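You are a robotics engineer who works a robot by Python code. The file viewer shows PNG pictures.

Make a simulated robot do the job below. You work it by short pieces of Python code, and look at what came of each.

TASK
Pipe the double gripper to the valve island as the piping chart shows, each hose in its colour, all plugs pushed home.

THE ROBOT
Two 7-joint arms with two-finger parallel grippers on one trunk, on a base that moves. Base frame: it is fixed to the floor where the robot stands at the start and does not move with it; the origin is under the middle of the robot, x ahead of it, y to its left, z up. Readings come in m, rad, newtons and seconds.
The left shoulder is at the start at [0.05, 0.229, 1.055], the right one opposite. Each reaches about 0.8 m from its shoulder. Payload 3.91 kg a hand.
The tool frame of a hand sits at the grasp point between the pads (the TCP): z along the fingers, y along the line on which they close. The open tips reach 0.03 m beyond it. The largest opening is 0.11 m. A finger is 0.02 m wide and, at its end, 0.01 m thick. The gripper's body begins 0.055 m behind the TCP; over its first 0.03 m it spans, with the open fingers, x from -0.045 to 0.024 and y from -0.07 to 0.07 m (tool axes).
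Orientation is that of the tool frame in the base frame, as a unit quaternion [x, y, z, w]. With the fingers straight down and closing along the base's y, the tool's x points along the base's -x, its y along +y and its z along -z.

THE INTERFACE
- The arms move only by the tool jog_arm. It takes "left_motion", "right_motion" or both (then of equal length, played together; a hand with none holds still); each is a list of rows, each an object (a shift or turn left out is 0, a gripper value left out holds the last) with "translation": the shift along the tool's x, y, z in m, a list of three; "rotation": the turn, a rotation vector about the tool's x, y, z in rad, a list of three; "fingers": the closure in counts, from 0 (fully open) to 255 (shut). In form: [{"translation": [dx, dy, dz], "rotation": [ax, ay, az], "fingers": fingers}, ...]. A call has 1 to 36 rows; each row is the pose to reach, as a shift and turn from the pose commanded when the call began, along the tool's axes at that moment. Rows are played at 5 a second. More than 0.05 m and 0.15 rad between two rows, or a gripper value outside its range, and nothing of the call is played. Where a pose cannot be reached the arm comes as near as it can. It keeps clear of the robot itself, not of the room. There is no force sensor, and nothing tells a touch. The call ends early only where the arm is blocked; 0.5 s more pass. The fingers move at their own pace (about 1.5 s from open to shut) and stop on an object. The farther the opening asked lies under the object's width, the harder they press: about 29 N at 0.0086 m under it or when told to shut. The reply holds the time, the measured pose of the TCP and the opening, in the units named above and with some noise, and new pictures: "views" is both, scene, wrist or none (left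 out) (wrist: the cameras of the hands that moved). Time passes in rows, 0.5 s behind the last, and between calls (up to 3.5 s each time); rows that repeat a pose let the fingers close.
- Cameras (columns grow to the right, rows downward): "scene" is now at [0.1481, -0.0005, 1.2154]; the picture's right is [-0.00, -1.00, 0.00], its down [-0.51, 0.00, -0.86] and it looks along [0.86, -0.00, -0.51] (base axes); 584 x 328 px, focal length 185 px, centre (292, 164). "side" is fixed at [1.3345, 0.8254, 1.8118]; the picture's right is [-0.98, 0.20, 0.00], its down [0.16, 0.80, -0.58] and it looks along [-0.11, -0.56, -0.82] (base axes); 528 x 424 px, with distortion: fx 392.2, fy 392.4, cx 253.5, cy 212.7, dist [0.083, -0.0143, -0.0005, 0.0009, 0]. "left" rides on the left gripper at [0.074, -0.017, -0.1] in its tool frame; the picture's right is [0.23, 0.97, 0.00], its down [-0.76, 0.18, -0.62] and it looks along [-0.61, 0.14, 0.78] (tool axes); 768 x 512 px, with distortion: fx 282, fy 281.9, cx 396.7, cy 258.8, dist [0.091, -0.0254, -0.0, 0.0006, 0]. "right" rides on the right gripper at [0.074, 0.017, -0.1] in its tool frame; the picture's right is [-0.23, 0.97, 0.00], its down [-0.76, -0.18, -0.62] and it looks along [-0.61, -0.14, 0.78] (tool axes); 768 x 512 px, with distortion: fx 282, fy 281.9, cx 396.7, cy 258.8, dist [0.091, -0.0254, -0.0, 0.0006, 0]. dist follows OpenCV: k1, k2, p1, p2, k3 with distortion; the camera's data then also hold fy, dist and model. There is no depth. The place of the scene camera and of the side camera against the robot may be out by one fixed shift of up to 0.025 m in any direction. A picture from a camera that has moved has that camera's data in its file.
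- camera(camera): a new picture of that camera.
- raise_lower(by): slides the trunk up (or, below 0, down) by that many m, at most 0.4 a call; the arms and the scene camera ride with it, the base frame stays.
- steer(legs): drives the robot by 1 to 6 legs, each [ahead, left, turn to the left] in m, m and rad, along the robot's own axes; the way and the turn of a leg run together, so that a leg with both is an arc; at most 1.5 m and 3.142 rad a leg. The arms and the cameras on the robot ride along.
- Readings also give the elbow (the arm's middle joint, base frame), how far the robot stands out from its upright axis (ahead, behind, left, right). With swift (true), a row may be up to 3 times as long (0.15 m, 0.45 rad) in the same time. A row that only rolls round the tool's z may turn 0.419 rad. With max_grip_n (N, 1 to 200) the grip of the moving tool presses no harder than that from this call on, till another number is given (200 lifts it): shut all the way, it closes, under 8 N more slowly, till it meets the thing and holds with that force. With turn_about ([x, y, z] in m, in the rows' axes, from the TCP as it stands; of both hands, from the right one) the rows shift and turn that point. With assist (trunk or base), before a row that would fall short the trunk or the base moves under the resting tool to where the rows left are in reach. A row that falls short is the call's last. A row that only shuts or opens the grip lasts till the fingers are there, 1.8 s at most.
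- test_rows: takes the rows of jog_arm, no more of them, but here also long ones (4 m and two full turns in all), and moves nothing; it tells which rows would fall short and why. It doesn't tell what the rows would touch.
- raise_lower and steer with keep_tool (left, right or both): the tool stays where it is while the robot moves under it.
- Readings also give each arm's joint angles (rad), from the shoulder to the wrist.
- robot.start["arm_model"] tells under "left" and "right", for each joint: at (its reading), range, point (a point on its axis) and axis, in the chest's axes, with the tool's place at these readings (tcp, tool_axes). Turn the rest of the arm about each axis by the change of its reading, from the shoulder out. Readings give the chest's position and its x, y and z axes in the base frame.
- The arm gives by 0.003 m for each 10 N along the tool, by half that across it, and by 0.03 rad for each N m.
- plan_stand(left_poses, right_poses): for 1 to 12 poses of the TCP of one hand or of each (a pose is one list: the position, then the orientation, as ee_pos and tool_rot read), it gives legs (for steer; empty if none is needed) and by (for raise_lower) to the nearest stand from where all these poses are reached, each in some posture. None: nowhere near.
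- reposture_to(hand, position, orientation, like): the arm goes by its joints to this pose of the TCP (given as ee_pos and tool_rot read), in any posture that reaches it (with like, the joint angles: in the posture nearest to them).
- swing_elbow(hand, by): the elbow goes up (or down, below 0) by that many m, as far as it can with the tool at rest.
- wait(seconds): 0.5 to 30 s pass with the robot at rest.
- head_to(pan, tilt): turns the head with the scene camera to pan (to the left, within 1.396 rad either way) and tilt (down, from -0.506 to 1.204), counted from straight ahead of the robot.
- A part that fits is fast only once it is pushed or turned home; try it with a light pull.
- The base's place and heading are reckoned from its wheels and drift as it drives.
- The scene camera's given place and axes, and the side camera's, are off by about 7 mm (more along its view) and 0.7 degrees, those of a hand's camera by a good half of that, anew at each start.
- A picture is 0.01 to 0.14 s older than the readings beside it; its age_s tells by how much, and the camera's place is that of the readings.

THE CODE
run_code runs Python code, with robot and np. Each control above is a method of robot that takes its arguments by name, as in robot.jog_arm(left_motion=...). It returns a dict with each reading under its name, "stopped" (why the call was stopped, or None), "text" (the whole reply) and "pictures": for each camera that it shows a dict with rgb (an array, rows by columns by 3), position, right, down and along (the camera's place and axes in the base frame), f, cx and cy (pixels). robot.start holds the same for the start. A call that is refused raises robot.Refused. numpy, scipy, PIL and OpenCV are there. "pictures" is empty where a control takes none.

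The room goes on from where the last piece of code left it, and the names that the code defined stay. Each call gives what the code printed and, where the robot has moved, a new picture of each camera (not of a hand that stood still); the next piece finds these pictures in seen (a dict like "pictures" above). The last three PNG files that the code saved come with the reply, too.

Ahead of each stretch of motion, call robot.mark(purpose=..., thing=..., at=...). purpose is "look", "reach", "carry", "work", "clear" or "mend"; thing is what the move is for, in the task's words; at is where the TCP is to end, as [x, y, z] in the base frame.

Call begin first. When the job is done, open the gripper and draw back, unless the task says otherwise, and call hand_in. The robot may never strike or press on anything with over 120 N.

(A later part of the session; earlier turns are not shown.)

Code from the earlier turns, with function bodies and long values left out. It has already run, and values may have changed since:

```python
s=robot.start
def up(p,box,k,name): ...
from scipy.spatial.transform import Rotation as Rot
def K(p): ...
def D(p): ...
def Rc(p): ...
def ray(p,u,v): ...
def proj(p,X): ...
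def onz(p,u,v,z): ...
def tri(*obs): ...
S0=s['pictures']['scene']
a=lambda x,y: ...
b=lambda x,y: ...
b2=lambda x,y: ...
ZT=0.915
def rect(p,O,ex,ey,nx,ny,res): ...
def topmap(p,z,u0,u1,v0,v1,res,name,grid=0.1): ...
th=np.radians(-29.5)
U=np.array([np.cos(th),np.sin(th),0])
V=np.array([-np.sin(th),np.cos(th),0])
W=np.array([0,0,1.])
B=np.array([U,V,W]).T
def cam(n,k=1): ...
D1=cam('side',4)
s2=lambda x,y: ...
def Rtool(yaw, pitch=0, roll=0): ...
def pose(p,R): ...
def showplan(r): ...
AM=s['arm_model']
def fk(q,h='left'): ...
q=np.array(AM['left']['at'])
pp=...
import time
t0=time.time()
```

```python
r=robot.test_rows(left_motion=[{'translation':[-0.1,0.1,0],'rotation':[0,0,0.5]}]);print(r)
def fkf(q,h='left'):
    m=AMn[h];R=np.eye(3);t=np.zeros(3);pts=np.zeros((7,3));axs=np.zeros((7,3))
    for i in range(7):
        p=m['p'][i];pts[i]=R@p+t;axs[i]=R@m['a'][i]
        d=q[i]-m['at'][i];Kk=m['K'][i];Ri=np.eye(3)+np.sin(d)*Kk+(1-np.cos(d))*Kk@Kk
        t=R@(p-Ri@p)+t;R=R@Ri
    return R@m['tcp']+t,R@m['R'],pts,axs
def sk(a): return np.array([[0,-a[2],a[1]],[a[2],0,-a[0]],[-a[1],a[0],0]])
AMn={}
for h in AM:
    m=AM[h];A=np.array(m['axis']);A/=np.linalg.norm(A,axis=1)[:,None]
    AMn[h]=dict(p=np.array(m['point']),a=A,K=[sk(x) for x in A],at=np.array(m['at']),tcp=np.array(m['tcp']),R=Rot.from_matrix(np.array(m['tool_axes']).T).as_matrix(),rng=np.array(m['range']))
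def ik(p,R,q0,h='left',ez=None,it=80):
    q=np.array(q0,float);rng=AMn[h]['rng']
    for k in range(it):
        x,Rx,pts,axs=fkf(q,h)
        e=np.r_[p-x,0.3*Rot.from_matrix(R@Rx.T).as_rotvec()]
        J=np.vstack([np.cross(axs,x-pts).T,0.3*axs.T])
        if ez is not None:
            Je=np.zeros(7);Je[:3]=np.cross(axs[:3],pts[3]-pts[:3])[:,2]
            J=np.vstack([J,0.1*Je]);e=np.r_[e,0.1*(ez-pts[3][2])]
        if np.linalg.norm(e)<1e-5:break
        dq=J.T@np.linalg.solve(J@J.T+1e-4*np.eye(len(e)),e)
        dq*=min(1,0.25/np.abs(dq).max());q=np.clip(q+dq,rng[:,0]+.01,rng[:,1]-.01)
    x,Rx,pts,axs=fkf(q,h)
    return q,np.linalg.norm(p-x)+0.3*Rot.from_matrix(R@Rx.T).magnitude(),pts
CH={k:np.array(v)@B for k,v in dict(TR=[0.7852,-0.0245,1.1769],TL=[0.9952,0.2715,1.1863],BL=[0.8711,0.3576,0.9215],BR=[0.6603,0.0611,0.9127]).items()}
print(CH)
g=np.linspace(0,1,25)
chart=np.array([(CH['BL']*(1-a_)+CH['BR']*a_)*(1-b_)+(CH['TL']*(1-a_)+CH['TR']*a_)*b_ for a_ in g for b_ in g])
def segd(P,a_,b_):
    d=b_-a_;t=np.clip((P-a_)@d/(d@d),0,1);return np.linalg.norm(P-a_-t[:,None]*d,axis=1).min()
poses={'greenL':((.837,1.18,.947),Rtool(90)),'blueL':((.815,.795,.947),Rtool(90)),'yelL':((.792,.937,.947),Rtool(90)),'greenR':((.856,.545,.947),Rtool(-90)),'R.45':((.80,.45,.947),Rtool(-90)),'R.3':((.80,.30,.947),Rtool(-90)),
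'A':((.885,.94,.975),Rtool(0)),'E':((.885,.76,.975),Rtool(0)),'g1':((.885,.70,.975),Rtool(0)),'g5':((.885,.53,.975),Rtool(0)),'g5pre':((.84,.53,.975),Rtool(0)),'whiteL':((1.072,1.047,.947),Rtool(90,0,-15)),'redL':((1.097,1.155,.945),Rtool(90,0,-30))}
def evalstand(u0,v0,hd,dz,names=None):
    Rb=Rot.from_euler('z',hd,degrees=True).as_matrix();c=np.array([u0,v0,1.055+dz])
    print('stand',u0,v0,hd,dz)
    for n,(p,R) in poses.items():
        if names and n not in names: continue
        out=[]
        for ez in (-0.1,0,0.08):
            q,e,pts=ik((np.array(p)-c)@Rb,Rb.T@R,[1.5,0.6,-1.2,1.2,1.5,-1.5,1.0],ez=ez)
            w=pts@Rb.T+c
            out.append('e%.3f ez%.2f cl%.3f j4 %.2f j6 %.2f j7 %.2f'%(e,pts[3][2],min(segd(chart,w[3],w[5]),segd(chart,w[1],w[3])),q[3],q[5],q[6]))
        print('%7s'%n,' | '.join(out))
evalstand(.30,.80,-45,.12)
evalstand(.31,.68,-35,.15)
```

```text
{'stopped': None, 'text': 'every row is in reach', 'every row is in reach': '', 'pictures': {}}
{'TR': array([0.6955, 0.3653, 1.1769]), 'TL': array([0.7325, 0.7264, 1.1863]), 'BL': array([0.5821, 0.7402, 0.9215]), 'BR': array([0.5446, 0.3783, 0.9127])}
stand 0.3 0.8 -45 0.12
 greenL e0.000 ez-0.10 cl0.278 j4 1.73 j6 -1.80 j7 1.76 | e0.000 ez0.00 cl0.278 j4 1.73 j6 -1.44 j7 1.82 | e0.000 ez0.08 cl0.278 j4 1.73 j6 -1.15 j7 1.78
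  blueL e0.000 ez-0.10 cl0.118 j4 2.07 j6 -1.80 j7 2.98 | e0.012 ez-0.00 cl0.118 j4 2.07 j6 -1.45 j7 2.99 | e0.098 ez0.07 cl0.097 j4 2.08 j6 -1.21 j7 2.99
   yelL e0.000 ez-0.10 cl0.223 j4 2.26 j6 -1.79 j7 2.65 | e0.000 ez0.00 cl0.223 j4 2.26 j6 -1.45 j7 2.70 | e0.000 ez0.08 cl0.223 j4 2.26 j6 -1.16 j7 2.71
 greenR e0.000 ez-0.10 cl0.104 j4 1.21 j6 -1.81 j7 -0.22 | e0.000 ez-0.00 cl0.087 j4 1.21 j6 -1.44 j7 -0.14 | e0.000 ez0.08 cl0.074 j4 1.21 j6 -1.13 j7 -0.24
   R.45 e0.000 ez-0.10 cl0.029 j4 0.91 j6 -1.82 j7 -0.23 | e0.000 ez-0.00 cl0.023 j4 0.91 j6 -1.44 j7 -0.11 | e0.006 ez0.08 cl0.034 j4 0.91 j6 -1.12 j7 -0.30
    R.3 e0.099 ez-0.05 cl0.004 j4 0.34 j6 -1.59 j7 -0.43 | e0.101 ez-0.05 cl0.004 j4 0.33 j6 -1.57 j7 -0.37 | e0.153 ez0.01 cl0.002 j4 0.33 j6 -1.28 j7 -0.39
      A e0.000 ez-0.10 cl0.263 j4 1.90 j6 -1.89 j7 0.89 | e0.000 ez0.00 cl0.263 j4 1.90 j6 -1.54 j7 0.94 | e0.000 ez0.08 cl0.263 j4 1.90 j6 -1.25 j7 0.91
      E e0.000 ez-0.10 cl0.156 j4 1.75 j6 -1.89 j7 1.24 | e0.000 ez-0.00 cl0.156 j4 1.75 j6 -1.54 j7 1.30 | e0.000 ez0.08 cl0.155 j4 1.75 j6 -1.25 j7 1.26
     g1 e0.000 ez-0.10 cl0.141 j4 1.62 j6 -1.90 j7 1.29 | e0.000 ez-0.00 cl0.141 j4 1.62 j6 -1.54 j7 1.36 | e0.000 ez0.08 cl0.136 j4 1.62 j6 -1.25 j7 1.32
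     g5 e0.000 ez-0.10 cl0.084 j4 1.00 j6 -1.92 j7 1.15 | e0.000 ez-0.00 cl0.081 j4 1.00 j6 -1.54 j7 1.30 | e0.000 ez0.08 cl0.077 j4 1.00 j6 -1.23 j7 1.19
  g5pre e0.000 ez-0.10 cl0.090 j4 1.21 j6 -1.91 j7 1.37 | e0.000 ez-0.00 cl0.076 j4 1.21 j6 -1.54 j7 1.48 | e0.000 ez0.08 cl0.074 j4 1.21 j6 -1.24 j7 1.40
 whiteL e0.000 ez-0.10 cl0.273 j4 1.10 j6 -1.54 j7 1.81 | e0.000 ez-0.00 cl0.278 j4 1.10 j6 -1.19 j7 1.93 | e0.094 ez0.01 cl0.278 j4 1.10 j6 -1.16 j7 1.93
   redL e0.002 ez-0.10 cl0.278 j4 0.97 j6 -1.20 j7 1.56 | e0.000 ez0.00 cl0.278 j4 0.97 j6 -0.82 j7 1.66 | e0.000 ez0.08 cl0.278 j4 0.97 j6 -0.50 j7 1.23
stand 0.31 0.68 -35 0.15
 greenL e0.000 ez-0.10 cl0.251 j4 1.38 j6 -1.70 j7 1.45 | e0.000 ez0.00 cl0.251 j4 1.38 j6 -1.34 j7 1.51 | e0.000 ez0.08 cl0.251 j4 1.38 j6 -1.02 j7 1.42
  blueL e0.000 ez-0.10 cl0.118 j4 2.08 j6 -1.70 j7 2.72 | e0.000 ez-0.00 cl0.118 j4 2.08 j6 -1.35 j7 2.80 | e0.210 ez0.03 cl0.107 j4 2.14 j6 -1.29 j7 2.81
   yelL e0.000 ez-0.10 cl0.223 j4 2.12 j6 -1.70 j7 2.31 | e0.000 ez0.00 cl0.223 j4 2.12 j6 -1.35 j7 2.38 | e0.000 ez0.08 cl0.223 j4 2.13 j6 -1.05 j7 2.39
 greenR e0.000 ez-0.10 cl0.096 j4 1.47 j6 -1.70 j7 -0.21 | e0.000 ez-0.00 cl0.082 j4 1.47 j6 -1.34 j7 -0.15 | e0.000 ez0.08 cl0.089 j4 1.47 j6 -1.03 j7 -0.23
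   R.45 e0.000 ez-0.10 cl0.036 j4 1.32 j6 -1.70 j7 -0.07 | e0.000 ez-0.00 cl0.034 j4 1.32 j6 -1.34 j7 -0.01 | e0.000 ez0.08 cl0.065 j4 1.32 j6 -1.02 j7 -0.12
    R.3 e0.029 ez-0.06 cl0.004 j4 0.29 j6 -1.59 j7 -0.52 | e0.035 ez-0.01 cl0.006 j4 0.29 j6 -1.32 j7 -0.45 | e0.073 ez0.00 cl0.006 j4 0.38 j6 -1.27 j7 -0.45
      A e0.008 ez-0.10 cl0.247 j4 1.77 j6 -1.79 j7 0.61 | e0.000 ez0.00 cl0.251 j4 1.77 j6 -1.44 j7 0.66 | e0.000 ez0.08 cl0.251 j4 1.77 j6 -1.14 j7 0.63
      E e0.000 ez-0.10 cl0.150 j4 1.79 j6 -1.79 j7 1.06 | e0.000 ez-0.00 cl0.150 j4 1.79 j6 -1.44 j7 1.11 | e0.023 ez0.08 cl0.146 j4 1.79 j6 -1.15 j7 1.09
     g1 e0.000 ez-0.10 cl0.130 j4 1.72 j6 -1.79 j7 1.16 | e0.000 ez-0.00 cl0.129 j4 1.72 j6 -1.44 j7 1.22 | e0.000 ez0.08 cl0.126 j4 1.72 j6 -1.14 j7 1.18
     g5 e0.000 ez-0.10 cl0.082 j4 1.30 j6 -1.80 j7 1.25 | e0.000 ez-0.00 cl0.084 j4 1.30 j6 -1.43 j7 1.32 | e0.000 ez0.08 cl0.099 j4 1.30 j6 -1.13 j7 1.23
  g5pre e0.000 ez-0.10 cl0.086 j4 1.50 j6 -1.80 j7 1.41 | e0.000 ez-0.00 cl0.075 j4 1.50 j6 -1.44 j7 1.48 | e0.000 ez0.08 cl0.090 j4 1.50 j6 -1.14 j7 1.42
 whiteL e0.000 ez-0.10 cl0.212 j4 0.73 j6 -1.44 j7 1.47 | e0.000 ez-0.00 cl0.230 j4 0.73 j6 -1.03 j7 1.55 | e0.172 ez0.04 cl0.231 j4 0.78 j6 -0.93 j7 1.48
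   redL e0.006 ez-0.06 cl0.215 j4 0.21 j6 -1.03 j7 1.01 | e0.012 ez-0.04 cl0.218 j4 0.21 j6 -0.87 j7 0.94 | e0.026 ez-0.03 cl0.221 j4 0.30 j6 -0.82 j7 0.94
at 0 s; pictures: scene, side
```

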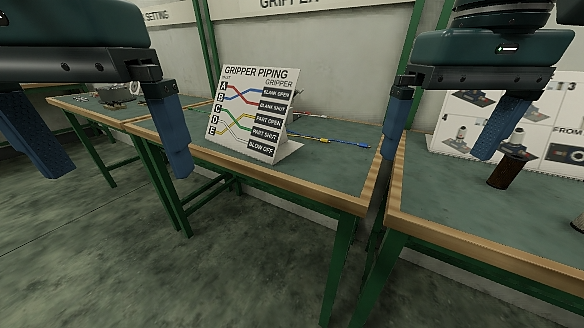

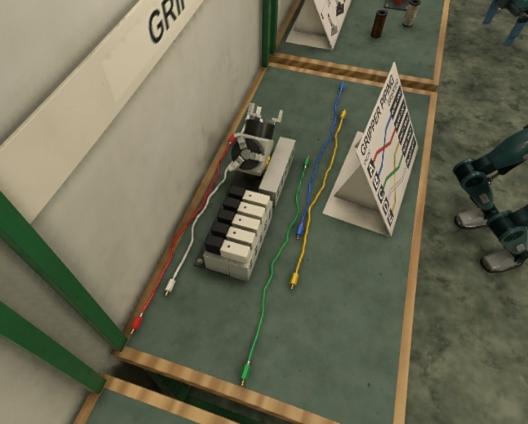

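```python
poses['R.6']=((.81,.60,.947),Rtool(-90))
nm=['blueL','greenR','R.6','g5','g5pre','redL','whiteL']
evalstand(.29,.76,-45,.2,nm)
evalstand(.29,.82,-35,.2,nm)
evalstand(.29,.80,-40,.15,nm)
evalstand(.29,.80,-50,.2,nm)
```

```text
stand 0.29 0.76 -45 0.2
  blueL e0.000 ez-0.10 cl0.118 j4 2.01 j6 -1.53 j7 2.85 | e0.000 ez-0.00 cl0.118 j4 2.01 j6 -1.18 j7 2.95 | e0.247 ez0.03 cl0.114 j4 2.09 j6 -1.14 j7 2.97
 greenR e0.000 ez-0.10 cl0.080 j4 1.26 j6 -1.53 j7 -0.20 | e0.000 ez-0.00 cl0.084 j4 1.26 j6 -1.16 j7 -0.17 | e0.065 ez0.07 cl0.096 j4 1.27 j6 -0.85 j7 -0.35
     g5 e0.000 ez-0.10 cl0.073 j4 1.10 j6 -1.63 j7 1.24 | e0.000 ez-0.00 cl0.090 j4 1.10 j6 -1.25 j7 1.28 | e0.059 ez0.07 cl0.114 j4 1.10 j6 -0.96 j7 1.10
  g5pre e0.000 ez-0.10 cl0.068 j4 1.30 j6 -1.63 j7 1.41 | e0.000 ez-0.00 cl0.083 j4 1.30 j6 -1.26 j7 1.46 | e0.000 ez0.08 cl0.099 j4 1.30 j6 -0.93 j7 1.32
 whiteL e0.000 ez-0.10 cl0.270 j4 0.85 j6 -1.26 j7 1.69 | e0.000 ez-0.00 cl0.275 j4 0.85 j6 -0.85 j7 1.68 | e0.206 ez0.02 cl0.280 j4 0.91 j6 -0.84 j7 1.68
   redL e0.000 ez-0.10 cl0.273 j4 0.54 j6 -0.94 j7 1.29 | e0.021 ez-0.02 cl0.274 j4 0.55 j6 -0.60 j7 1.05 | e0.136 ez-0.01 cl0.276 j4 0.59 j6 -0.59 j7 1.05
    R.6 e0.000 ez-0.10 cl0.077 j4 1.63 j6 -1.53 j7 -0.03 | e0.000 ez-0.00 cl0.072 j4 1.63 j6 -1.17 j7 0.03 | e0.000 ez0.08 cl0.075 j4 1.63 j6 -0.83 j7 -0.05
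stand 0.29 0.82 -35 0.2
  blueL e0.000 ez-0.10 cl0.118 j4 1.78 j6 -1.53 j7 2.94 | e0.007 ez-0.00 cl0.118 j4 1.78 j6 -1.17 j7 2.99 | e0.007 ez0.08 cl0.116 j4 1.78 j6 -0.84 j7 2.98
 greenR e0.000 ez-0.10 cl0.021 j4 0.56 j6 -1.55 j7 -0.52 | e0.015 ez-0.01 cl0.033 j4 0.56 j6 -1.14 j7 -0.57 | e0.183 ez0.02 cl0.050 j4 0.64 j6 -1.08 j7 -0.64
     g5 e0.015 ez-0.07 cl0.006 j4 0.30 j6 -1.56 j7 0.83 | e0.033 ez-0.02 cl0.030 j4 0.29 j6 -1.29 j7 0.89 | e0.093 ez-0.00 cl0.045 j4 0.40 j6 -1.23 j7 0.89
  g5pre e0.000 ez-0.10 cl0.007 j4 0.61 j6 -1.65 j7 1.08 | e0.000 ez-0.00 cl0.044 j4 0.62 j6 -1.23 j7 1.13 | e0.144 ez0.04 cl0.061 j4 0.67 j6 -1.11 j7 0.99
 whiteL e0.000 ez-0.10 cl0.338 j4 0.79 j6 -1.26 j7 1.83 | e0.000 ez-0.00 cl0.339 j4 0.79 j6 -0.85 j7 1.83 | e0.206 ez0.04 cl0.335 j4 0.87 j6 -0.75 j7 1.73
   redL e0.000 ez-0.10 cl0.355 j4 0.71 j6 -0.92 j7 1.61 | e0.018 ez-0.01 cl0.353 j4 0.71 j6 -0.52 j7 1.46 | e0.232 ez0.02 cl0.356 j4 0.81 j6 -0.48 j7 1.39
    R.6 e0.000 ez-0.10 cl0.061 j4 1.19 j6 -1.53 j7 -0.16 | e0.000 ez-0.00 cl0.051 j4 1.19 j6 -1.15 j7 -0.13 | e0.061 ez0.07 cl0.050 j4 1.20 j6 -0.84 j7 -0.35
stand 0.29 0.8 -40 0.15
  blueL e0.000 ez-0.10 cl0.118 j4 1.95 j6 -1.70 j7 2.93 | e0.002 ez-0.00 cl0.118 j4 1.95 j6 -1.35 j7 2.99 | e0.005 ez0.08 cl0.117 j4 1.95 j6 -1.05 j7 2.99
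 greenR e0.000 ez-0.10 cl0.075 j4 1.00 j6 -1.71 j7 -0.33 | e0.000 ez-0.00 cl0.059 j4 1.00 j6 -1.33 j7 -0.26 | e0.036 ez0.07 cl0.062 j4 1.00 j6 -1.03 j7 -0.46
     g5 e0.000 ez-0.10 cl0.038 j4 0.74 j6 -1.83 j7 0.98 | e0.000 ez-0.00 cl0.047 j4 0.74 j6 -1.42 j7 1.16 | e0.066 ez0.06 cl0.066 j4 0.75 j6 -1.17 j7 0.98
  g5pre e0.000 ez-0.10 cl0.059 j4 1.02 j6 -1.81 j7 1.26 | e0.000 ez-0.00 cl0.051 j4 1.02 j6 -1.43 j7 1.36 | e0.000 ez0.08 cl0.069 j4 1.02 j6 -1.11 j7 1.21
 whiteL e0.000 ez-0.10 cl0.299 j4 0.94 j6 -1.43 j7 1.79 | e0.000 ez-0.00 cl0.309 j4 0.94 j6 -1.05 j7 1.88 | e0.173 ez0.05 cl0.310 j4 0.99 j6 -0.90 j7 1.83
   redL e0.000 ez-0.10 cl0.309 j4 0.82 j6 -1.10 j7 1.54 | e0.000 ez-0.00 cl0.314 j4 0.82 j6 -0.70 j7 1.58 | e0.189 ez0.02 cl0.314 j4 0.87 j6 -0.67 j7 1.56
    R.6 e0.000 ez-0.10 cl0.082 j4 1.45 j6 -1.70 j7 -0.09 | e0.000 ez-0.00 cl0.067 j4 1.45 j6 -1.34 j7 -0.03 | e0.000 ez0.08 cl0.059 j4 1.45 j6 -1.03 j7 -0.11
stand 0.29 0.8 -50 0.2
  blueL e0.000 ez-0.10 cl0.118 j4 2.02 j6 -1.53 j7 2.93 | e0.011 ez-0.00 cl0.118 j4 2.02 j6 -1.18 j7 2.99 | e0.230 ez0.02 cl0.110 j4 2.10 j6 -1.17 j7 2.99
 greenR e0.000 ez-0.10 cl0.084 j4 1.21 j6 -1.53 j7 -0.18 | e0.000 ez-0.00 cl0.087 j4 1.21 j6 -1.15 j7 -0.16 | e0.082 ez0.07 cl0.096 j4 1.22 j6 -0.86 j7 -0.34
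     g5 e0.000 ez-0.10 cl0.075 j4 1.04 j6 -1.63 j7 1.25 | e0.000 ez-0.00 cl0.093 j4 1.04 j6 -1.25 j7 1.30 | e0.078 ez0.07 cl0.113 j4 1.05 j6 -0.98 j7 1.11
  g5pre e0.000 ez-0.10 cl0.071 j4 1.25 j6 -1.63 j7 1.43 | e0.000 ez-0.00 cl0.085 j4 1.25 j6 -1.26 j7 1.48 | e0.013 ez0.08 cl0.099 j4 1.25 j6 -0.93 j7 1.32
 whiteL e0.000 ez-0.10 cl0.287 j4 0.98 j6 -1.25 j7 1.80 | e0.000 ez-0.01 cl0.291 j4 0.98 j6 -0.91 j7 1.84 | e0.000 ez-0.01 cl0.291 j4 0.98 j6 -0.90 j7 1.84
   redL e0.004 ez-0.10 cl0.293 j4 0.78 j6 -0.92 j7 1.48 | e0.000 ez-0.01 cl0.294 j4 0.78 j6 -0.54 j7 1.35 | e0.053 ez0.01 cl0.289 j4 0.79 j6 -0.46 j7 1.05
    R.6 e0.000 ez-0.10 cl0.081 j4 1.59 j6 -1.53 j7 0.00 | e0.000 ez-0.00 cl0.076 j4 1.59 j6 -1.17 j7 0.06 | e0.009 ez0.08 cl0.076 j4 1.59 j6 -0.83 j7 -0.02
at 0 s; pictures: none, as the robot has not moved
```

```python
ST={'r':s}
def upd(r):
    ST['r']=r
    if r.get('stopped'): print('STOPPED',r['stopped'])
    return r
def arc_leg(u,v,hd):
    x,y,h=ST['r']['robot x, y, heading']
    T=(B@np.array([u,v,0]))[:2];t=np.radians(hd)+th-h
    d=Rot.from_euler('z',-h).as_matrix()[:2,:2]@(T-[x,y])
    if abs(t)<1e-4: return [float(d[0]),float(d[1]),0.]
    Vm=np.array([[np.sin(t),-(1-np.cos(t))],[1-np.cos(t),np.sin(t)]])/t
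    l=np.linalg.solve(Vm,d);return [float(l[0]),float(l[1]),float(t)]
robot.mark(purpose='reach',thing='hoses on the bench',at=list(map(float,B@np.array([.51,.634,1.265]))))
r=upd(robot.raise_lower(by=0.15))
leg=arc_leg(0.19,0.80,-55);print(leg)
r=upd(robot.steer(legs=[leg]));print(r['text'])
x,y,h=r['robot x, y, heading'];print(np.array([x,y,0])@B,np.degrees(h-th))
```

```text
[0.013041491231705655, 0.9017285393806989, -1.4778032179352085]
t: 10.5
left_ee_pos: [0.7607, 0.3141, 1.2638]
left_tool_rot: [0.668, 0.744, 0.0, 0.0]
left_opening: 0.1102
left_joint angles: [2.051, 0.735, -1.237, 1.965, 2.204, -1.988, 1.433]
left_elbow: [1.0202, 0.3959, 1.3218]
right_ee_pos: [0.4216, 0.2212, 1.2544]
right_tool_rot: [0.669, 0.743, 0.0, 0.0]
right_opening: 0.1099
right_joint angles: [1.998, 0.778, -1.3, 1.836, -1.084, 2.012, -1.929]
right_elbow: [0.1667, 0.3046, 1.3016]
trunk travel left (down, up): [-0.424, 0.079]
robot x, y, heading: [0.5685, 0.6084, -1.467]
stands out: [0.416, 0.295, 0.49, 0.5]
chest position: [0.5687, 0.61, 1.2038]
chest axes: [[0.1054, -0.9944, 0.0002], [0.9944, 0.1054, -0.0003], [0.0003, 0.0002, 1.0]]
head pan, tilt: [-0.003, 0.531]
cut short: leg 1
[0.1952 0.8095 0.    ] -54.55290854569177
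at 11 s; pictures: scene, right, left, side
```

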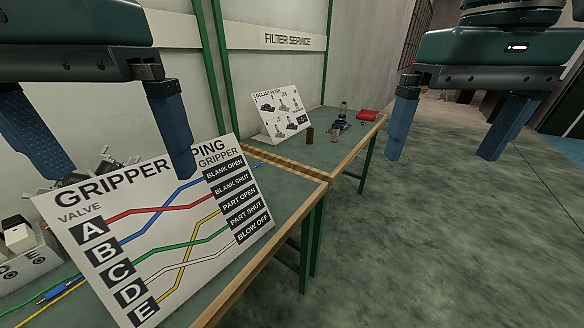

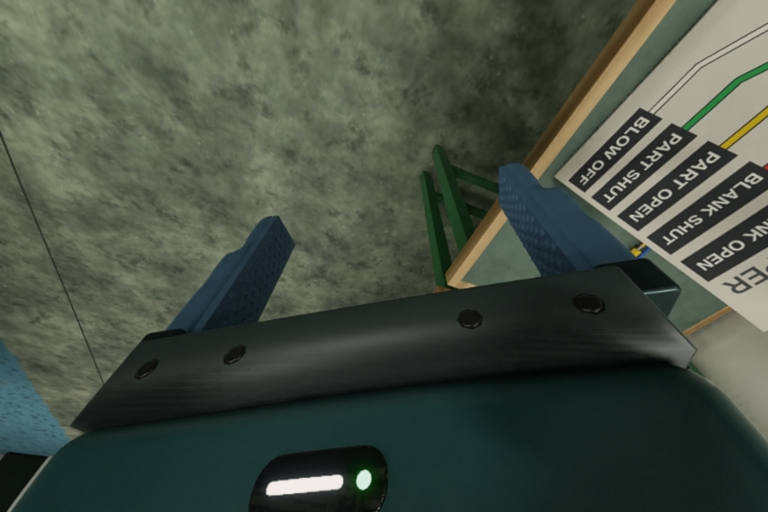

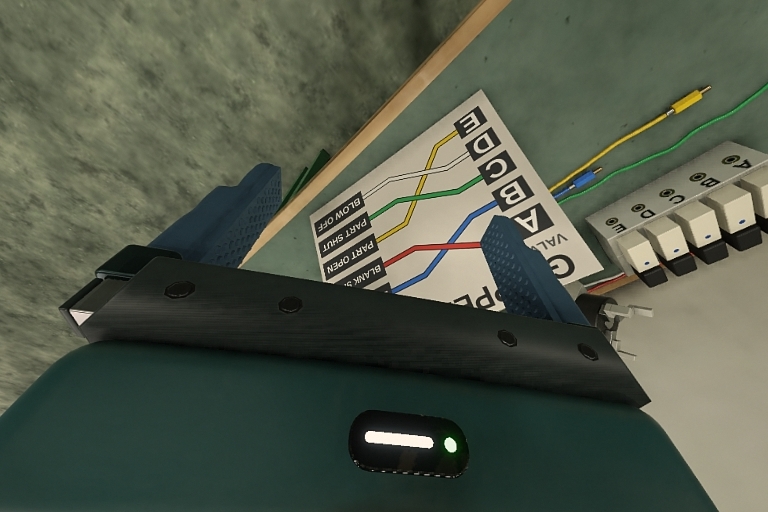

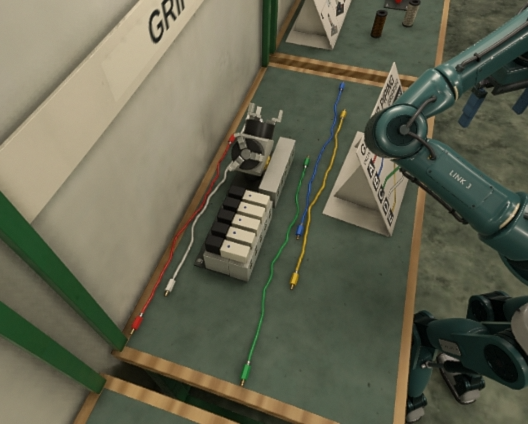

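```python
print({k:v for k,v in r.items() if k not in('pictures','text')})
L1=seen['left'];D2=seen['side']
up(D2,(350,200,528,424),5,'a.png')
up(L1,(500,60,768,330),4.5,'b.png')
print(np.abs(D2['rgb'][50:400,100:360].astype(int)-D1['rgb'][50:400,100:360]).max())
robot.mark(purpose='look',thing='valve island and hoses')
r=upd(robot.head_to(pan=1.05,tilt=0.85))
```

```text
{'stopped': None, 't': 10.5, 'left_ee_pos': [0.7607, 0.3141, 1.2638], 'left_tool_rot': [0.668, 0.744, 0.0, 0.0], 'left_opening': 0.1102, 'left_joint angles': [2.051, 0.735, -1.237, 1.965, 2.204, -1.988, 1.433], 'left_elbow': [1.0202, 0.3959, 1.3218], 'right_ee_pos': [0.4216, 0.2212, 1.2544], 'right_tool_rot': [0.669, 0.743, 0.0, 0.0], 'right_opening': 0.1099, 'right_joint angles': [1.998, 0.778, -1.3, 1.836, -1.084, 2.012, -1.929], 'right_elbow': [0.1667, 0.3046, 1.3016], 'trunk travel left (down, up)': [-0.424, 0.079], 'robot x, y, heading': [0.5685, 0.6084, -1.467], 'stands out': [0.416, 0.295, 0.49, 0.5], 'chest position': [0.5687, 0.61, 1.2038], 'chest axes': [[0.1054, -0.9944, 0.0002], [0.9944, 0.1054, -0.0003], [0.0003, 0.0002, 1.0]], 'head pan, tilt': [-0.003, 0.531], 'cut short': 'leg 1'}
34
at 12 s; pictures: scene, side, a.png, b.png
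```

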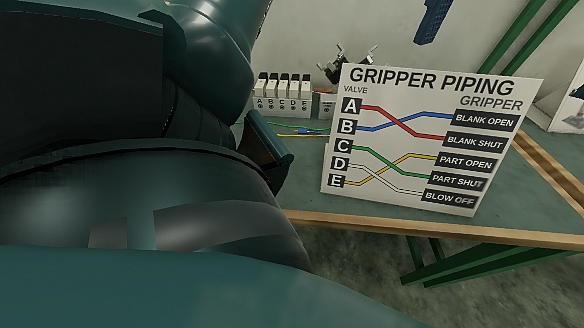

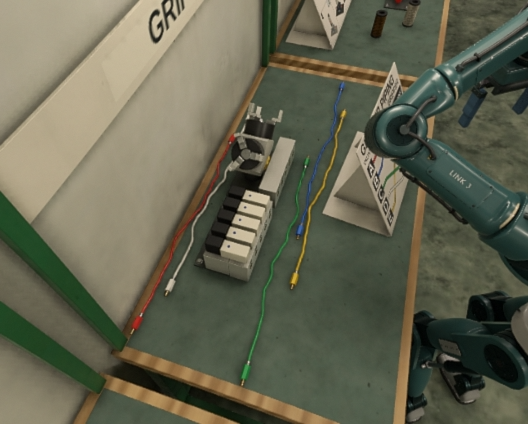

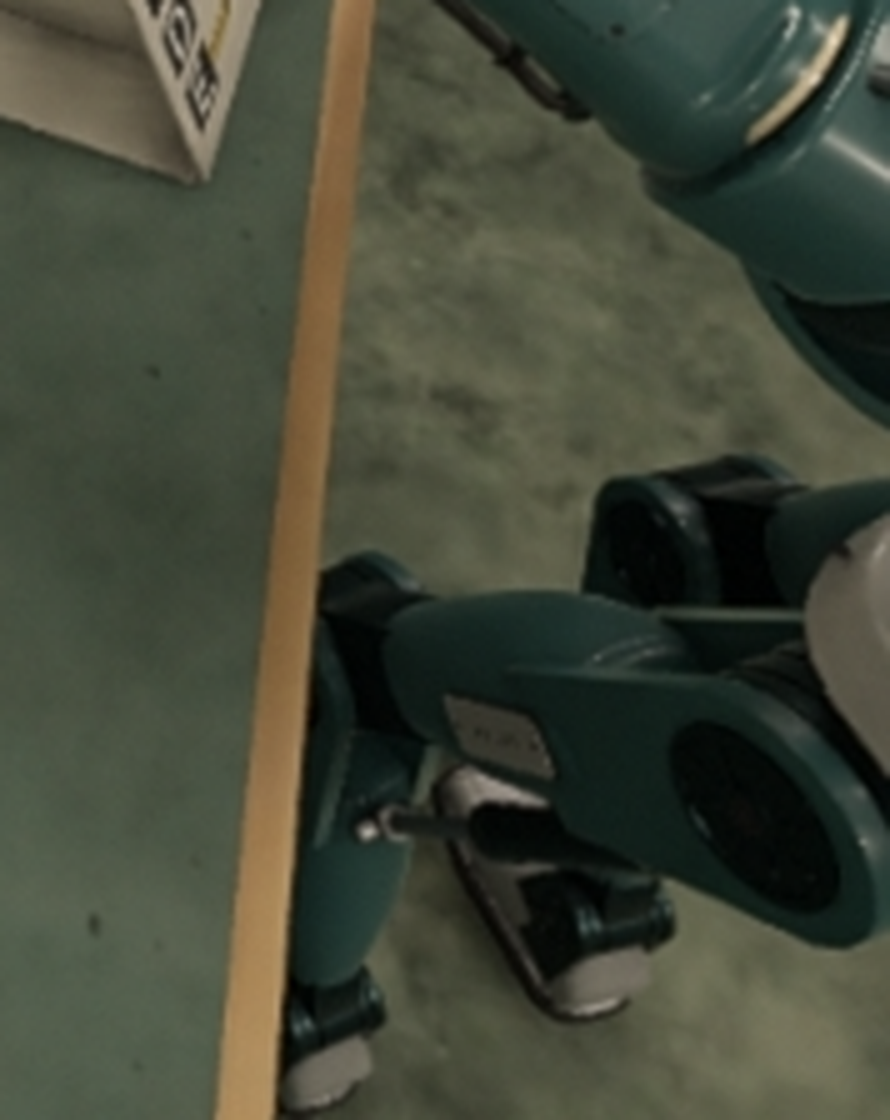

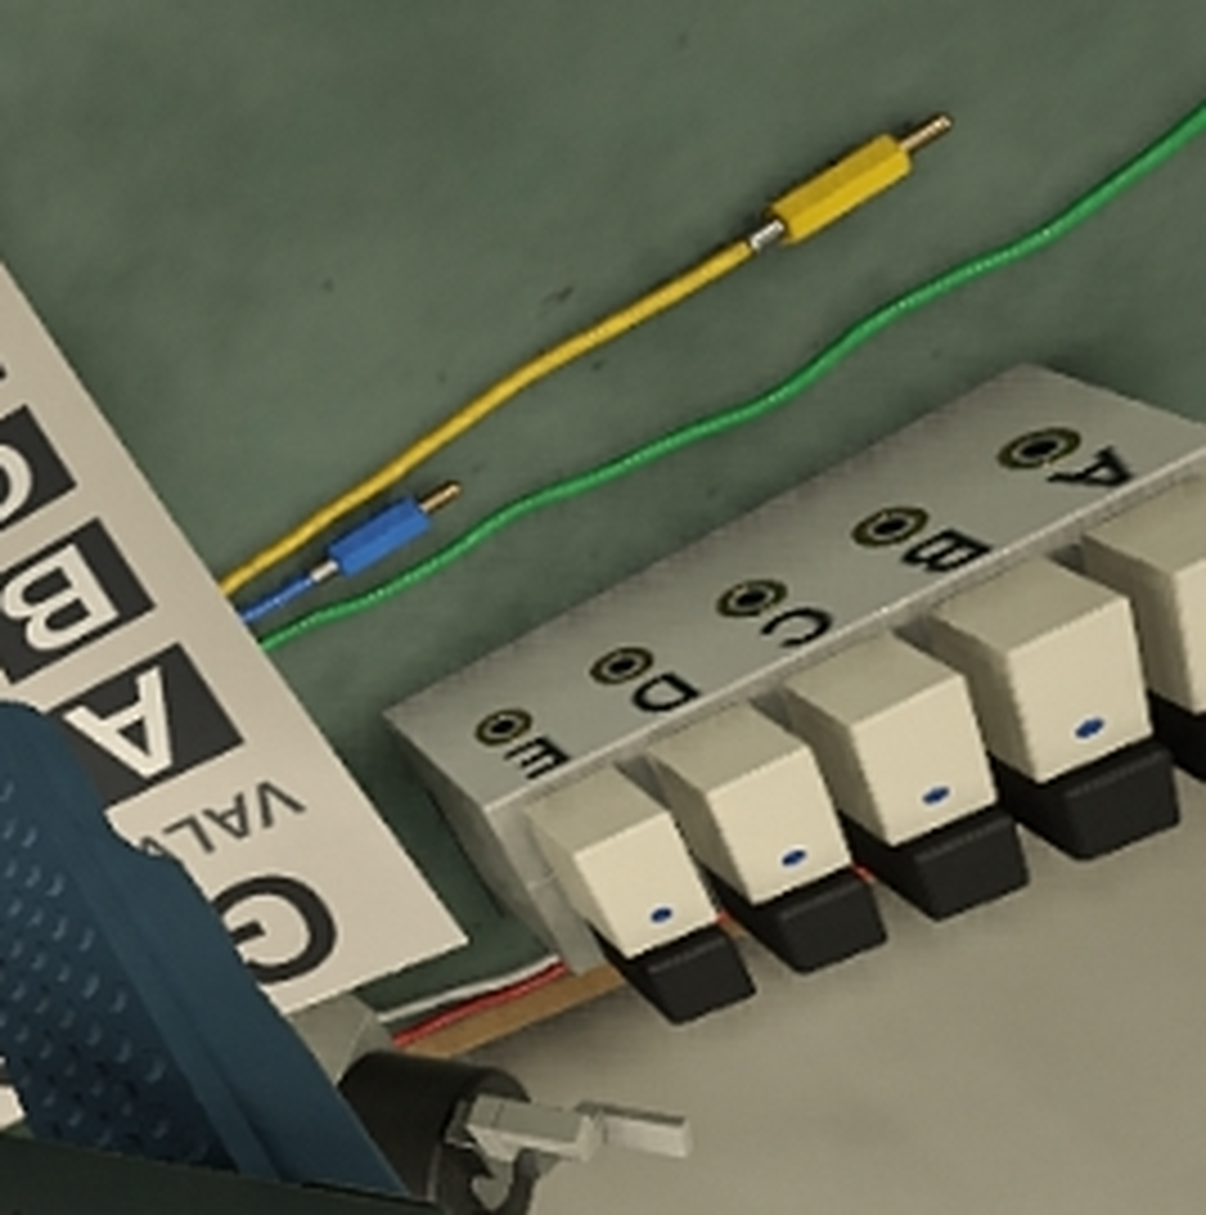

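```python
S2=seen['scene'];D3=seen['side']
print(S2['position']@B)
for q in [(290,219),(400,228),(500,236)]:
    print('edge',onz(S2,*q,ZT)@B)
for k in CH: print(k,proj(S2,B@CH[k]),proj(L1,B@CH[k]),proj(seen.get('right',S2),B@CH[k]))
up(S2,(230,30,584,280),4,'a.png')
lb=lambda x,y:(L1,500+x/4.5-.5,60+y/4.5-.5)
for n,p,q in [('yelL',lb(838,188),b(681,801)),('blueL',lb(380,537),b(700,630)),('chartTL',lb(467,940),b(897,345)),('chartBL',(L1,482,89),b(1018,652)),('isl BL',lb(1025,364),b(517,808))]:
    X,e=tri(p,q);print(n,X@B,e)
for q in [(510,0),(400,104),(250,258)]:
    print('edge L',onz(L1,*q,ZT)@B)
up(L1,(230,0,560,320),4,'b.png')
```

```text
[0.3116 0.7972 1.3292]
edge [0.5006 0.8207 0.915 ]
edge [0.5039 0.568  0.915 ]
edge [0.5071 0.3519 0.915 ]
TR [[547.4265  79.607 ]] [[333.5038 402.6605]] [[784.7789 361.1381]]
TL [[346.6342  59.0895]] [[636.4896 304.3405]] [[-34150.9783   8840.558 ]]
BL [[324.1056 191.2458]] [[487.2182  93.4763]] [[809.7662 -85.8166]]
BR [[477.214  219.3998]] [[301.7536 225.1711]] [[555.5317 187.8523]]
yelL [0.7878 0.9328 0.9011] [0.0076, 0.0076]
blueL [0.8097 0.792  0.906 ] [0.0095, 0.0095]
chartTL [0.7249 0.7151 1.16  ] [0.0155, 0.0155]
chartBL [0.5791 0.7361 0.9142] [0.0046, 0.0046]
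isl BL [0.8993 0.9721 0.8912] [0.0089, 0.0089]
edge L [0.5208 0.804  0.915 ]
edge L [0.5145 0.6448 0.915 ]
edge L [0.5251 0.2407 0.915 ]
at 12 s; pictures: a.png, b.png
```

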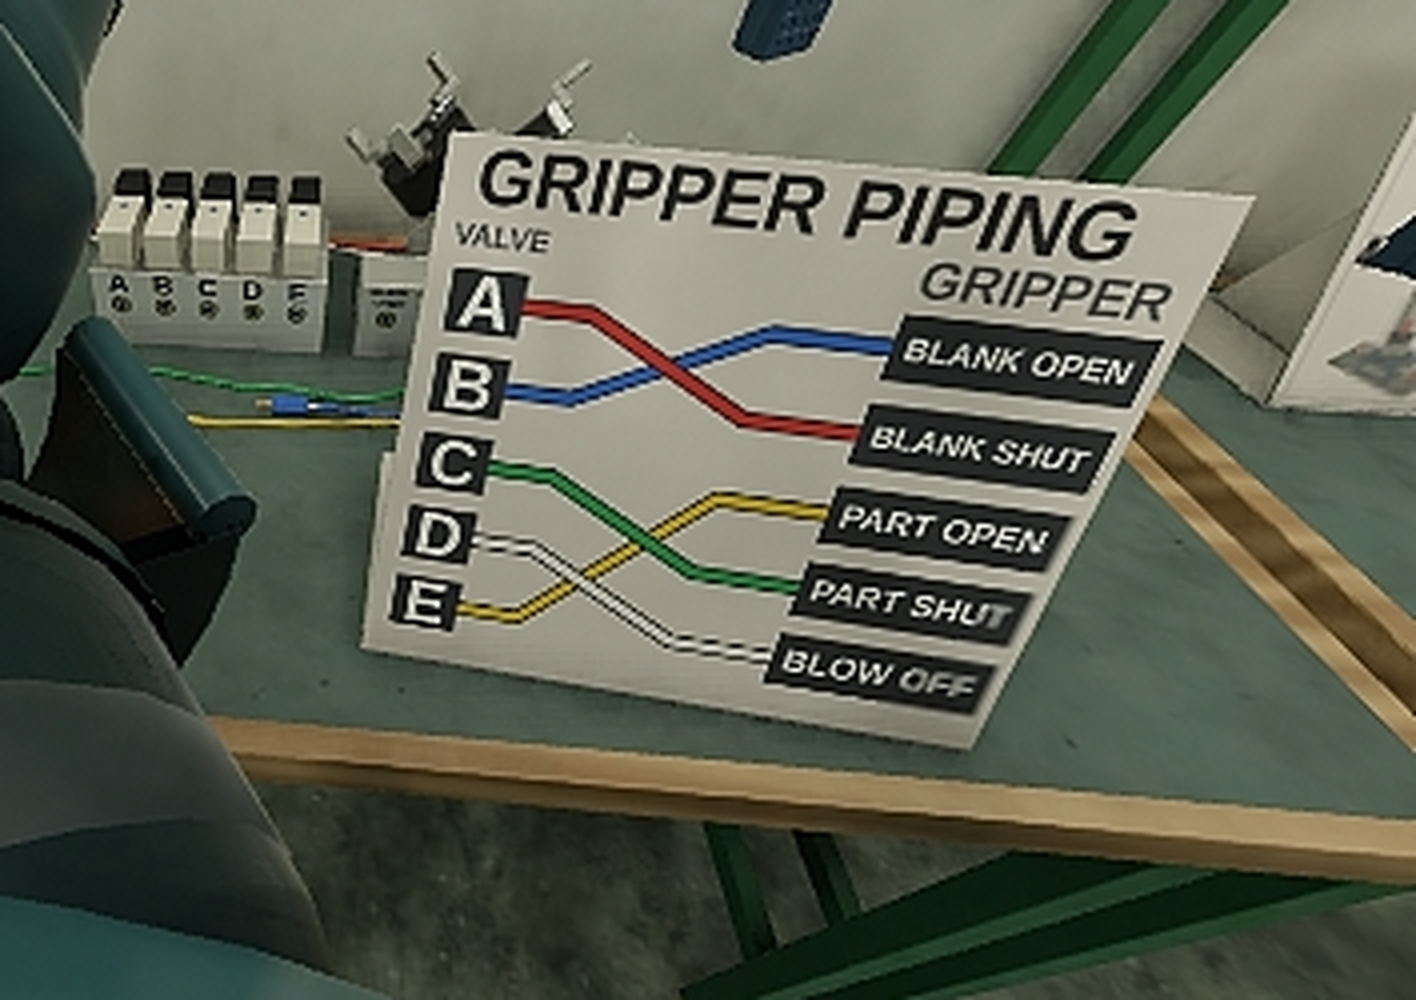

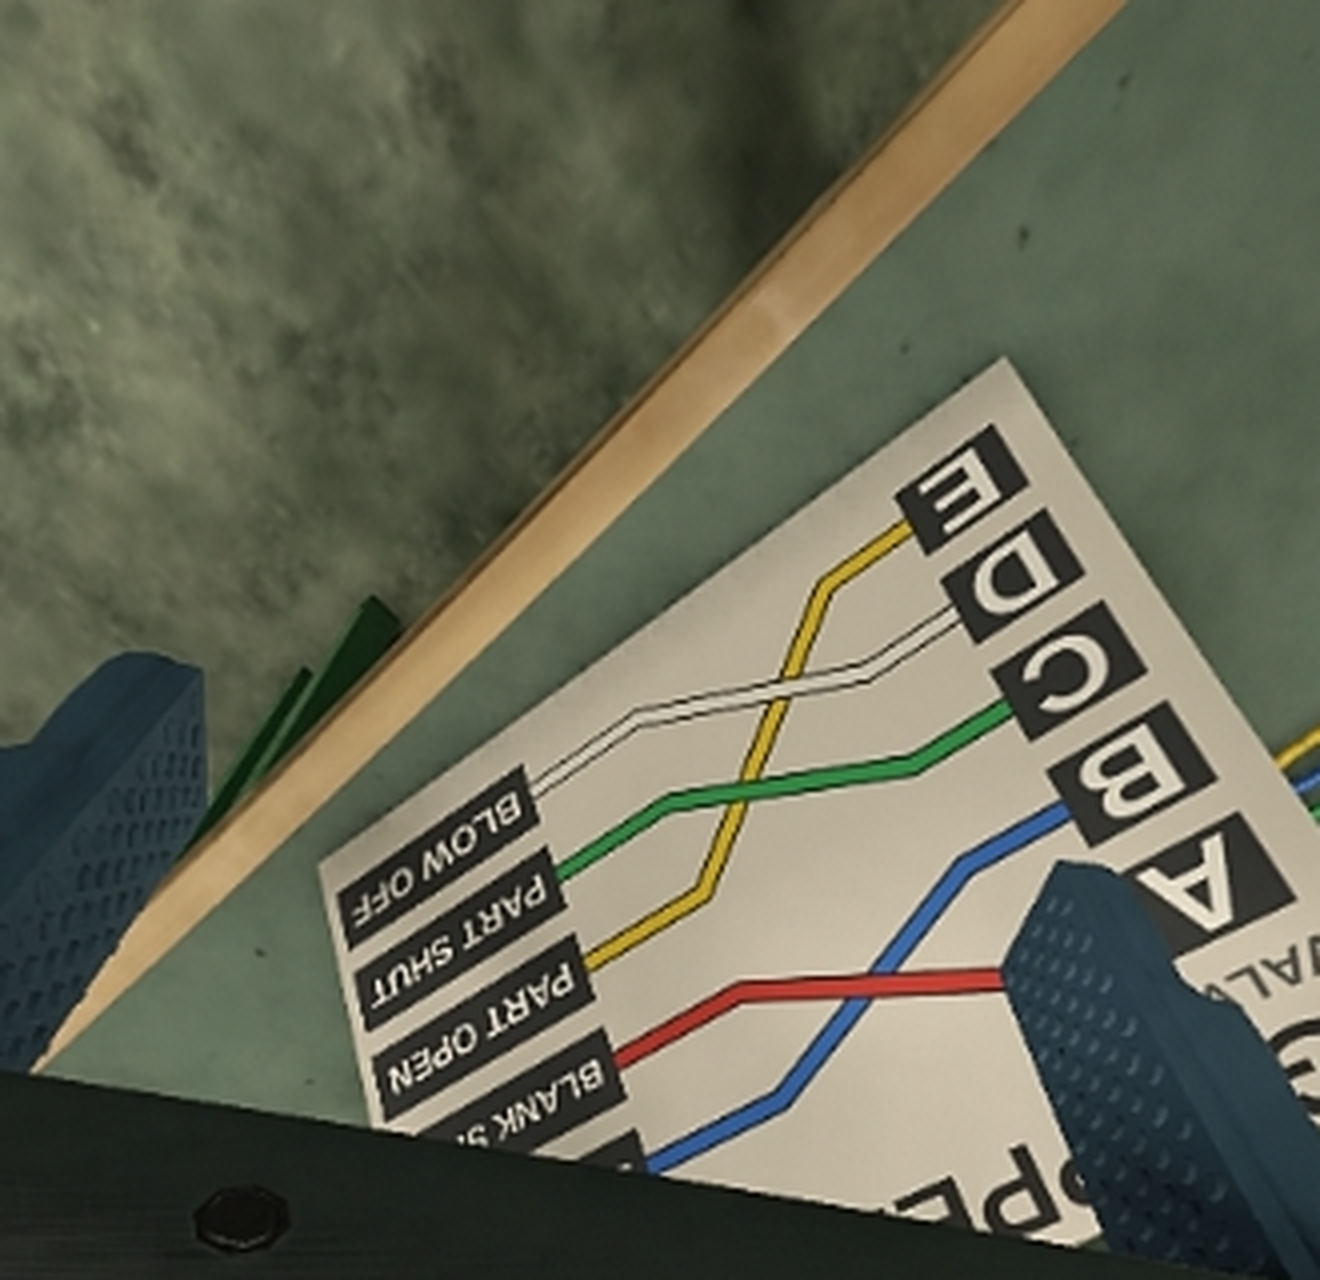

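```python
r=ST['r'];c=np.array(r['chest position']);A=np.array(r['chest axes'])
for nm_,q in [('disc',(350+755/5,200+815/5)),('plate front',(350+510/5,200+670/5)),('knee',(350+330/5,200+700/5)),('grey',(350+810/5,200+620/5))]:
    o,d=ray(D2,*q)
    for yy in (0.1,0.16,0.2,0.24):
        t=(yy-(o-c)@A[1])/(d@A[1]);X=o+t*d;print(nm_,yy,(X-c)@A.T,X@B)
for p,R in [((1.10,1.155,0.93),Rtool(90,0,-30)),((1.06,0.9,1.0),Rtool(0)),((1.05,0.8,1.05),Rtool(0)),((1.07,1.0,1.05),Rtool(0))]:
    rr=robot.plan_stand(left_poses=[pose(p,R)]);print(rr['legs'],rr['by'])
    if rr['legs']:
        x,y,h=r['robot x, y, heading'];X=np.array([x,y,0.])
        for l in rr['legs']:
            X+=Rot.from_euler('z',h).apply([l[0],l[1],0]);h+=l[2]
        print(X@B,np.degrees(h-th))
```

```text
disc 0.1 [-0.0507  0.1    -0.4588] [0.2462 0.91   0.745 ]
disc 0.16 [-0.0579  0.16   -0.3653] [0.2908 0.9508 0.8385]
disc 0.2 [-0.0628  0.2    -0.303 ] [0.3205 0.978  0.9008]
disc 0.24 [-0.0676  0.24   -0.2407] [0.3502 1.0052 0.9631]
plate front 0.1 [ 0.0675  0.1    -0.5856] [0.3149 0.8139 0.6182]
plate front 0.16 [ 0.0499  0.16   -0.481 ] [0.3535 0.8631 0.7228]
plate front 0.2 [ 0.0381  0.2    -0.4112] [0.3792 0.8959 0.7926]
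plate front 0.24 [ 0.0264  0.24   -0.3415] [0.4049 0.9287 0.8623]
knee 0.1 [ 0.1228  0.1    -0.8156] [0.3471 0.7689 0.3882]
knee 0.16 [ 0.1003  0.16   -0.6909] [0.3828 0.8221 0.5129]
knee 0.2 [ 0.0853  0.2    -0.6077] [0.4067 0.8575 0.5961]
knee 0.24 [ 0.0704  0.24   -0.5245] [0.4305 0.8929 0.6793]
grey 0.1 [ 0.007  0.1   -0.331] [0.2797 0.8631 0.8728]
grey 0.16 [-0.0053  0.16   -0.2487] [0.3214 0.908  0.9551]
grey 0.2 [-0.0135  0.2    -0.1938] [0.3492 0.9379 1.01  ]
grey 0.24 [-0.0217  0.24   -0.139 ] [0.3769 0.9679 1.0648]
[[-0.075, 0.15, 0.0]] -0.1
[0.2734 0.9576 0.    ] -54.438316986665605
[[0.0, 0.15, 0.0], [0.0, 0.0, -0.524]] 0.0
[0.3171 0.8966 0.    ] -84.46130545152073
[[0.075, 0.075, 0.0], [0.0, 0.0, -0.262]] 0.0
[0.2997 0.792  0.    ] -69.44981121909316
[[0.0, 0.15, 0.0], [0.0, 0.0, -0.524]] 0.0
[0.3171 0.8966 0.    ] -84.46130545152073
at 12 s; pictures: scene, side
```

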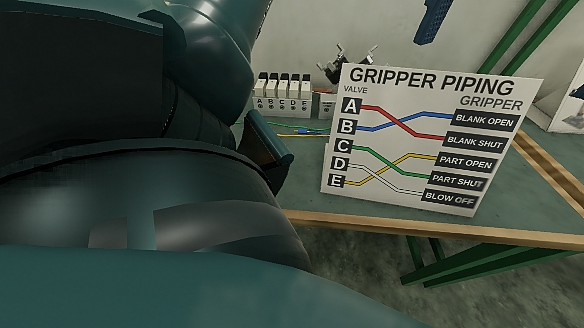

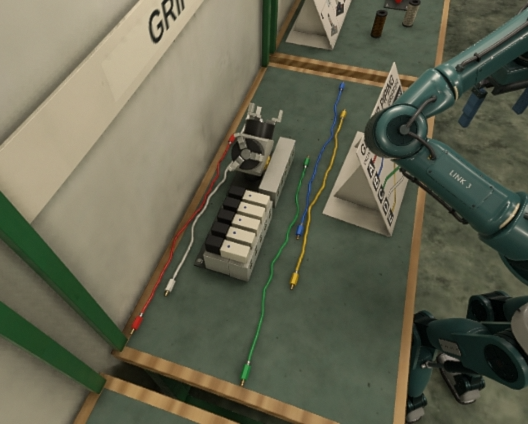

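```python
robot.mark(purpose='reach',thing='hoses on the bench',at=list(map(float,B@np.array([.60,.634,1.265]))))
leg=arc_leg(0.29,0.80,-54.55);leg[2]=0.;print(leg)
r=upd(robot.steer(legs=[leg]));print(r['text'])
x,y,h=r['robot x, y, heading'];print(np.array([x,y,0])@B,np.degrees(h-th))
```

```text
[0.06278237535419963, 0.07186756556994087, 0.0]
t: 13.9
left_ee_pos: [0.8395, 0.2573, 1.2641]
left_tool_rot: [0.668, 0.744, 0.0, 0.0]
left_opening: 0.1102
left_joint angles: [2.051, 0.735, -1.237, 1.965, 2.204, -1.988, 1.433]
left_elbow: [1.0956, 0.3368, 1.3198]
right_ee_pos: [0.4998, 0.1662, 1.2533]
right_tool_rot: [0.669, 0.743, 0.0, 0.0]
right_opening: 0.1099
right_joint angles: [1.998, 0.778, -1.3, 1.836, -1.084, 2.012, -1.929]
right_elbow: [0.2465, 0.2469, 1.3082]
trunk travel left (down, up): [-0.424, 0.079]
robot x, y, heading: [0.6461, 0.5554, -1.469]
stands out: [0.416, 0.295, 0.49, 0.5]
chest position: [0.6492, 0.5532, 1.204]
chest axes: [[0.1052, -0.9945, -0.0003], [0.9945, 0.1052, -0.0003], [0.0003, -0.0003, 1.0]]
head pan, tilt: [1.049, 0.85]
[0.2888 0.8016 0.    ] -54.66750010471793
at 14 s; pictures: scene, right, left, side
```

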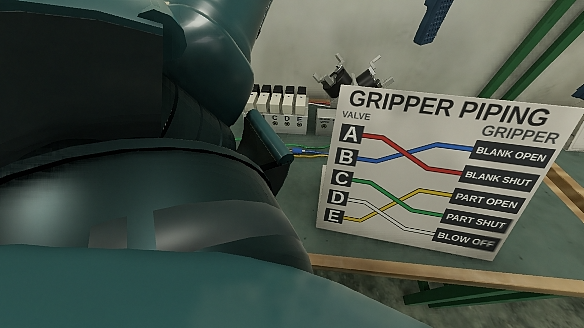

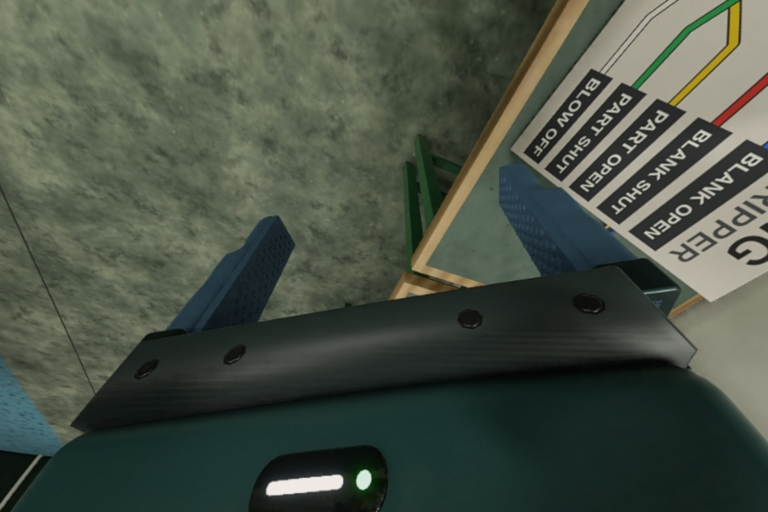

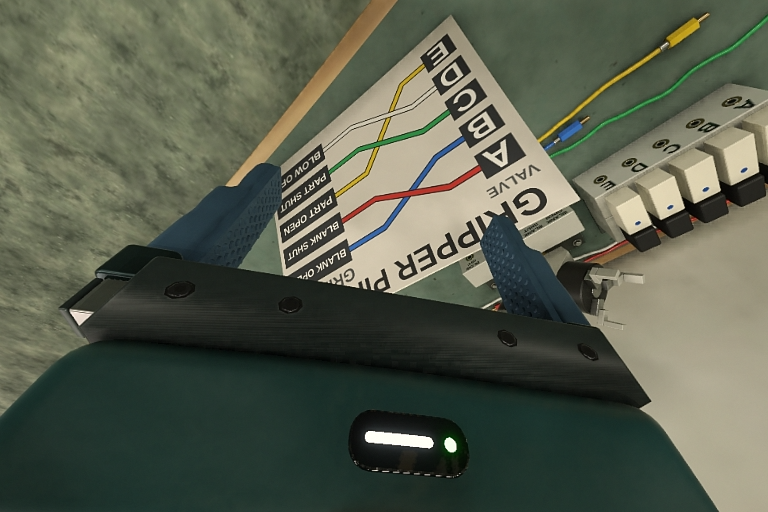

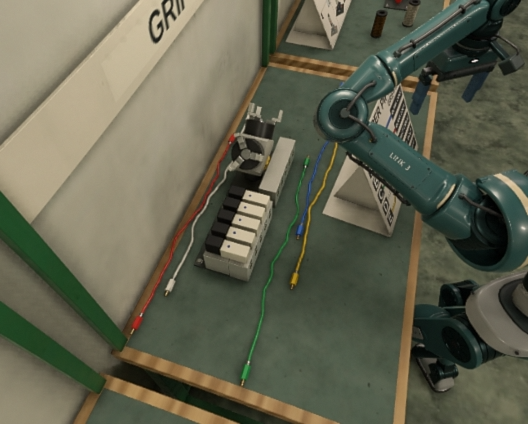

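```python
from scipy.interpolate import PchipInterpolator
L2=seen['left'];D4=seen['side']
def camavg(n='left',k=6):
    ps=[robot.camera(camera=n)['pictures'][n] for i in range(k)]
    p=dict(ps[-1]);p['rgb']=np.mean([q['rgb'] for q in ps],0).round().astype(np.uint8)
    Ps=np.array([q['position'] for q in ps]);p['position']=Ps.mean(0);p['sd']=Ps.std(0)
    Rm=Rot.from_matrix([Rc(q) for q in ps]);m=Rm.mean();p['rsd']=(Rm*m.inv()).as_rotvec().std(0);m=m.as_matrix()
    p['right'],p['down'],p['along']=m[:,0],m[:,1],m[:,2]
    return p
t0=time.time();L2=camavg('left',10);print(time.time()-t0,L2['sd'],L2['rsd'],L2['position'])
rr=robot.camera(camera='left');print({k:v for k,v in rr.items() if k!='pictures'})
# camera in the tool frame from the start readings
for rr in (s,r):
    p=rr['pictures']['left'] if 'left' in rr['pictures'] else L2
    Rt=Rot.from_quat(rr['left_tool_rot']).as_matrix();print((p['position']-rr['left_ee_pos'])@Rt,'\n',Rt.T@Rc(p))
up(L2,(440,150,640,330),6,'a.png')
```

```text
3.688014507293701 [0. 0. 0.] [0. 0. 0.] [0.8149 0.3266 1.365 ]
{'stopped': None, 'text': 'taken', 'taken': ''}
[ 0.0728 -0.0189 -0.1022] 
 [[ 0.2269 -0.7612 -0.6075]
 [ 0.974   0.1783  0.1403]
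 [ 0.0015 -0.6236  0.7818]]
[ 0.0715 -0.017  -0.1009] 
 [[ 0.2253 -0.7617 -0.6075]
 [ 0.9743  0.1769  0.1395]
 [ 0.0013 -0.6233  0.782 ]]
at 14 s; pictures: a.png
```

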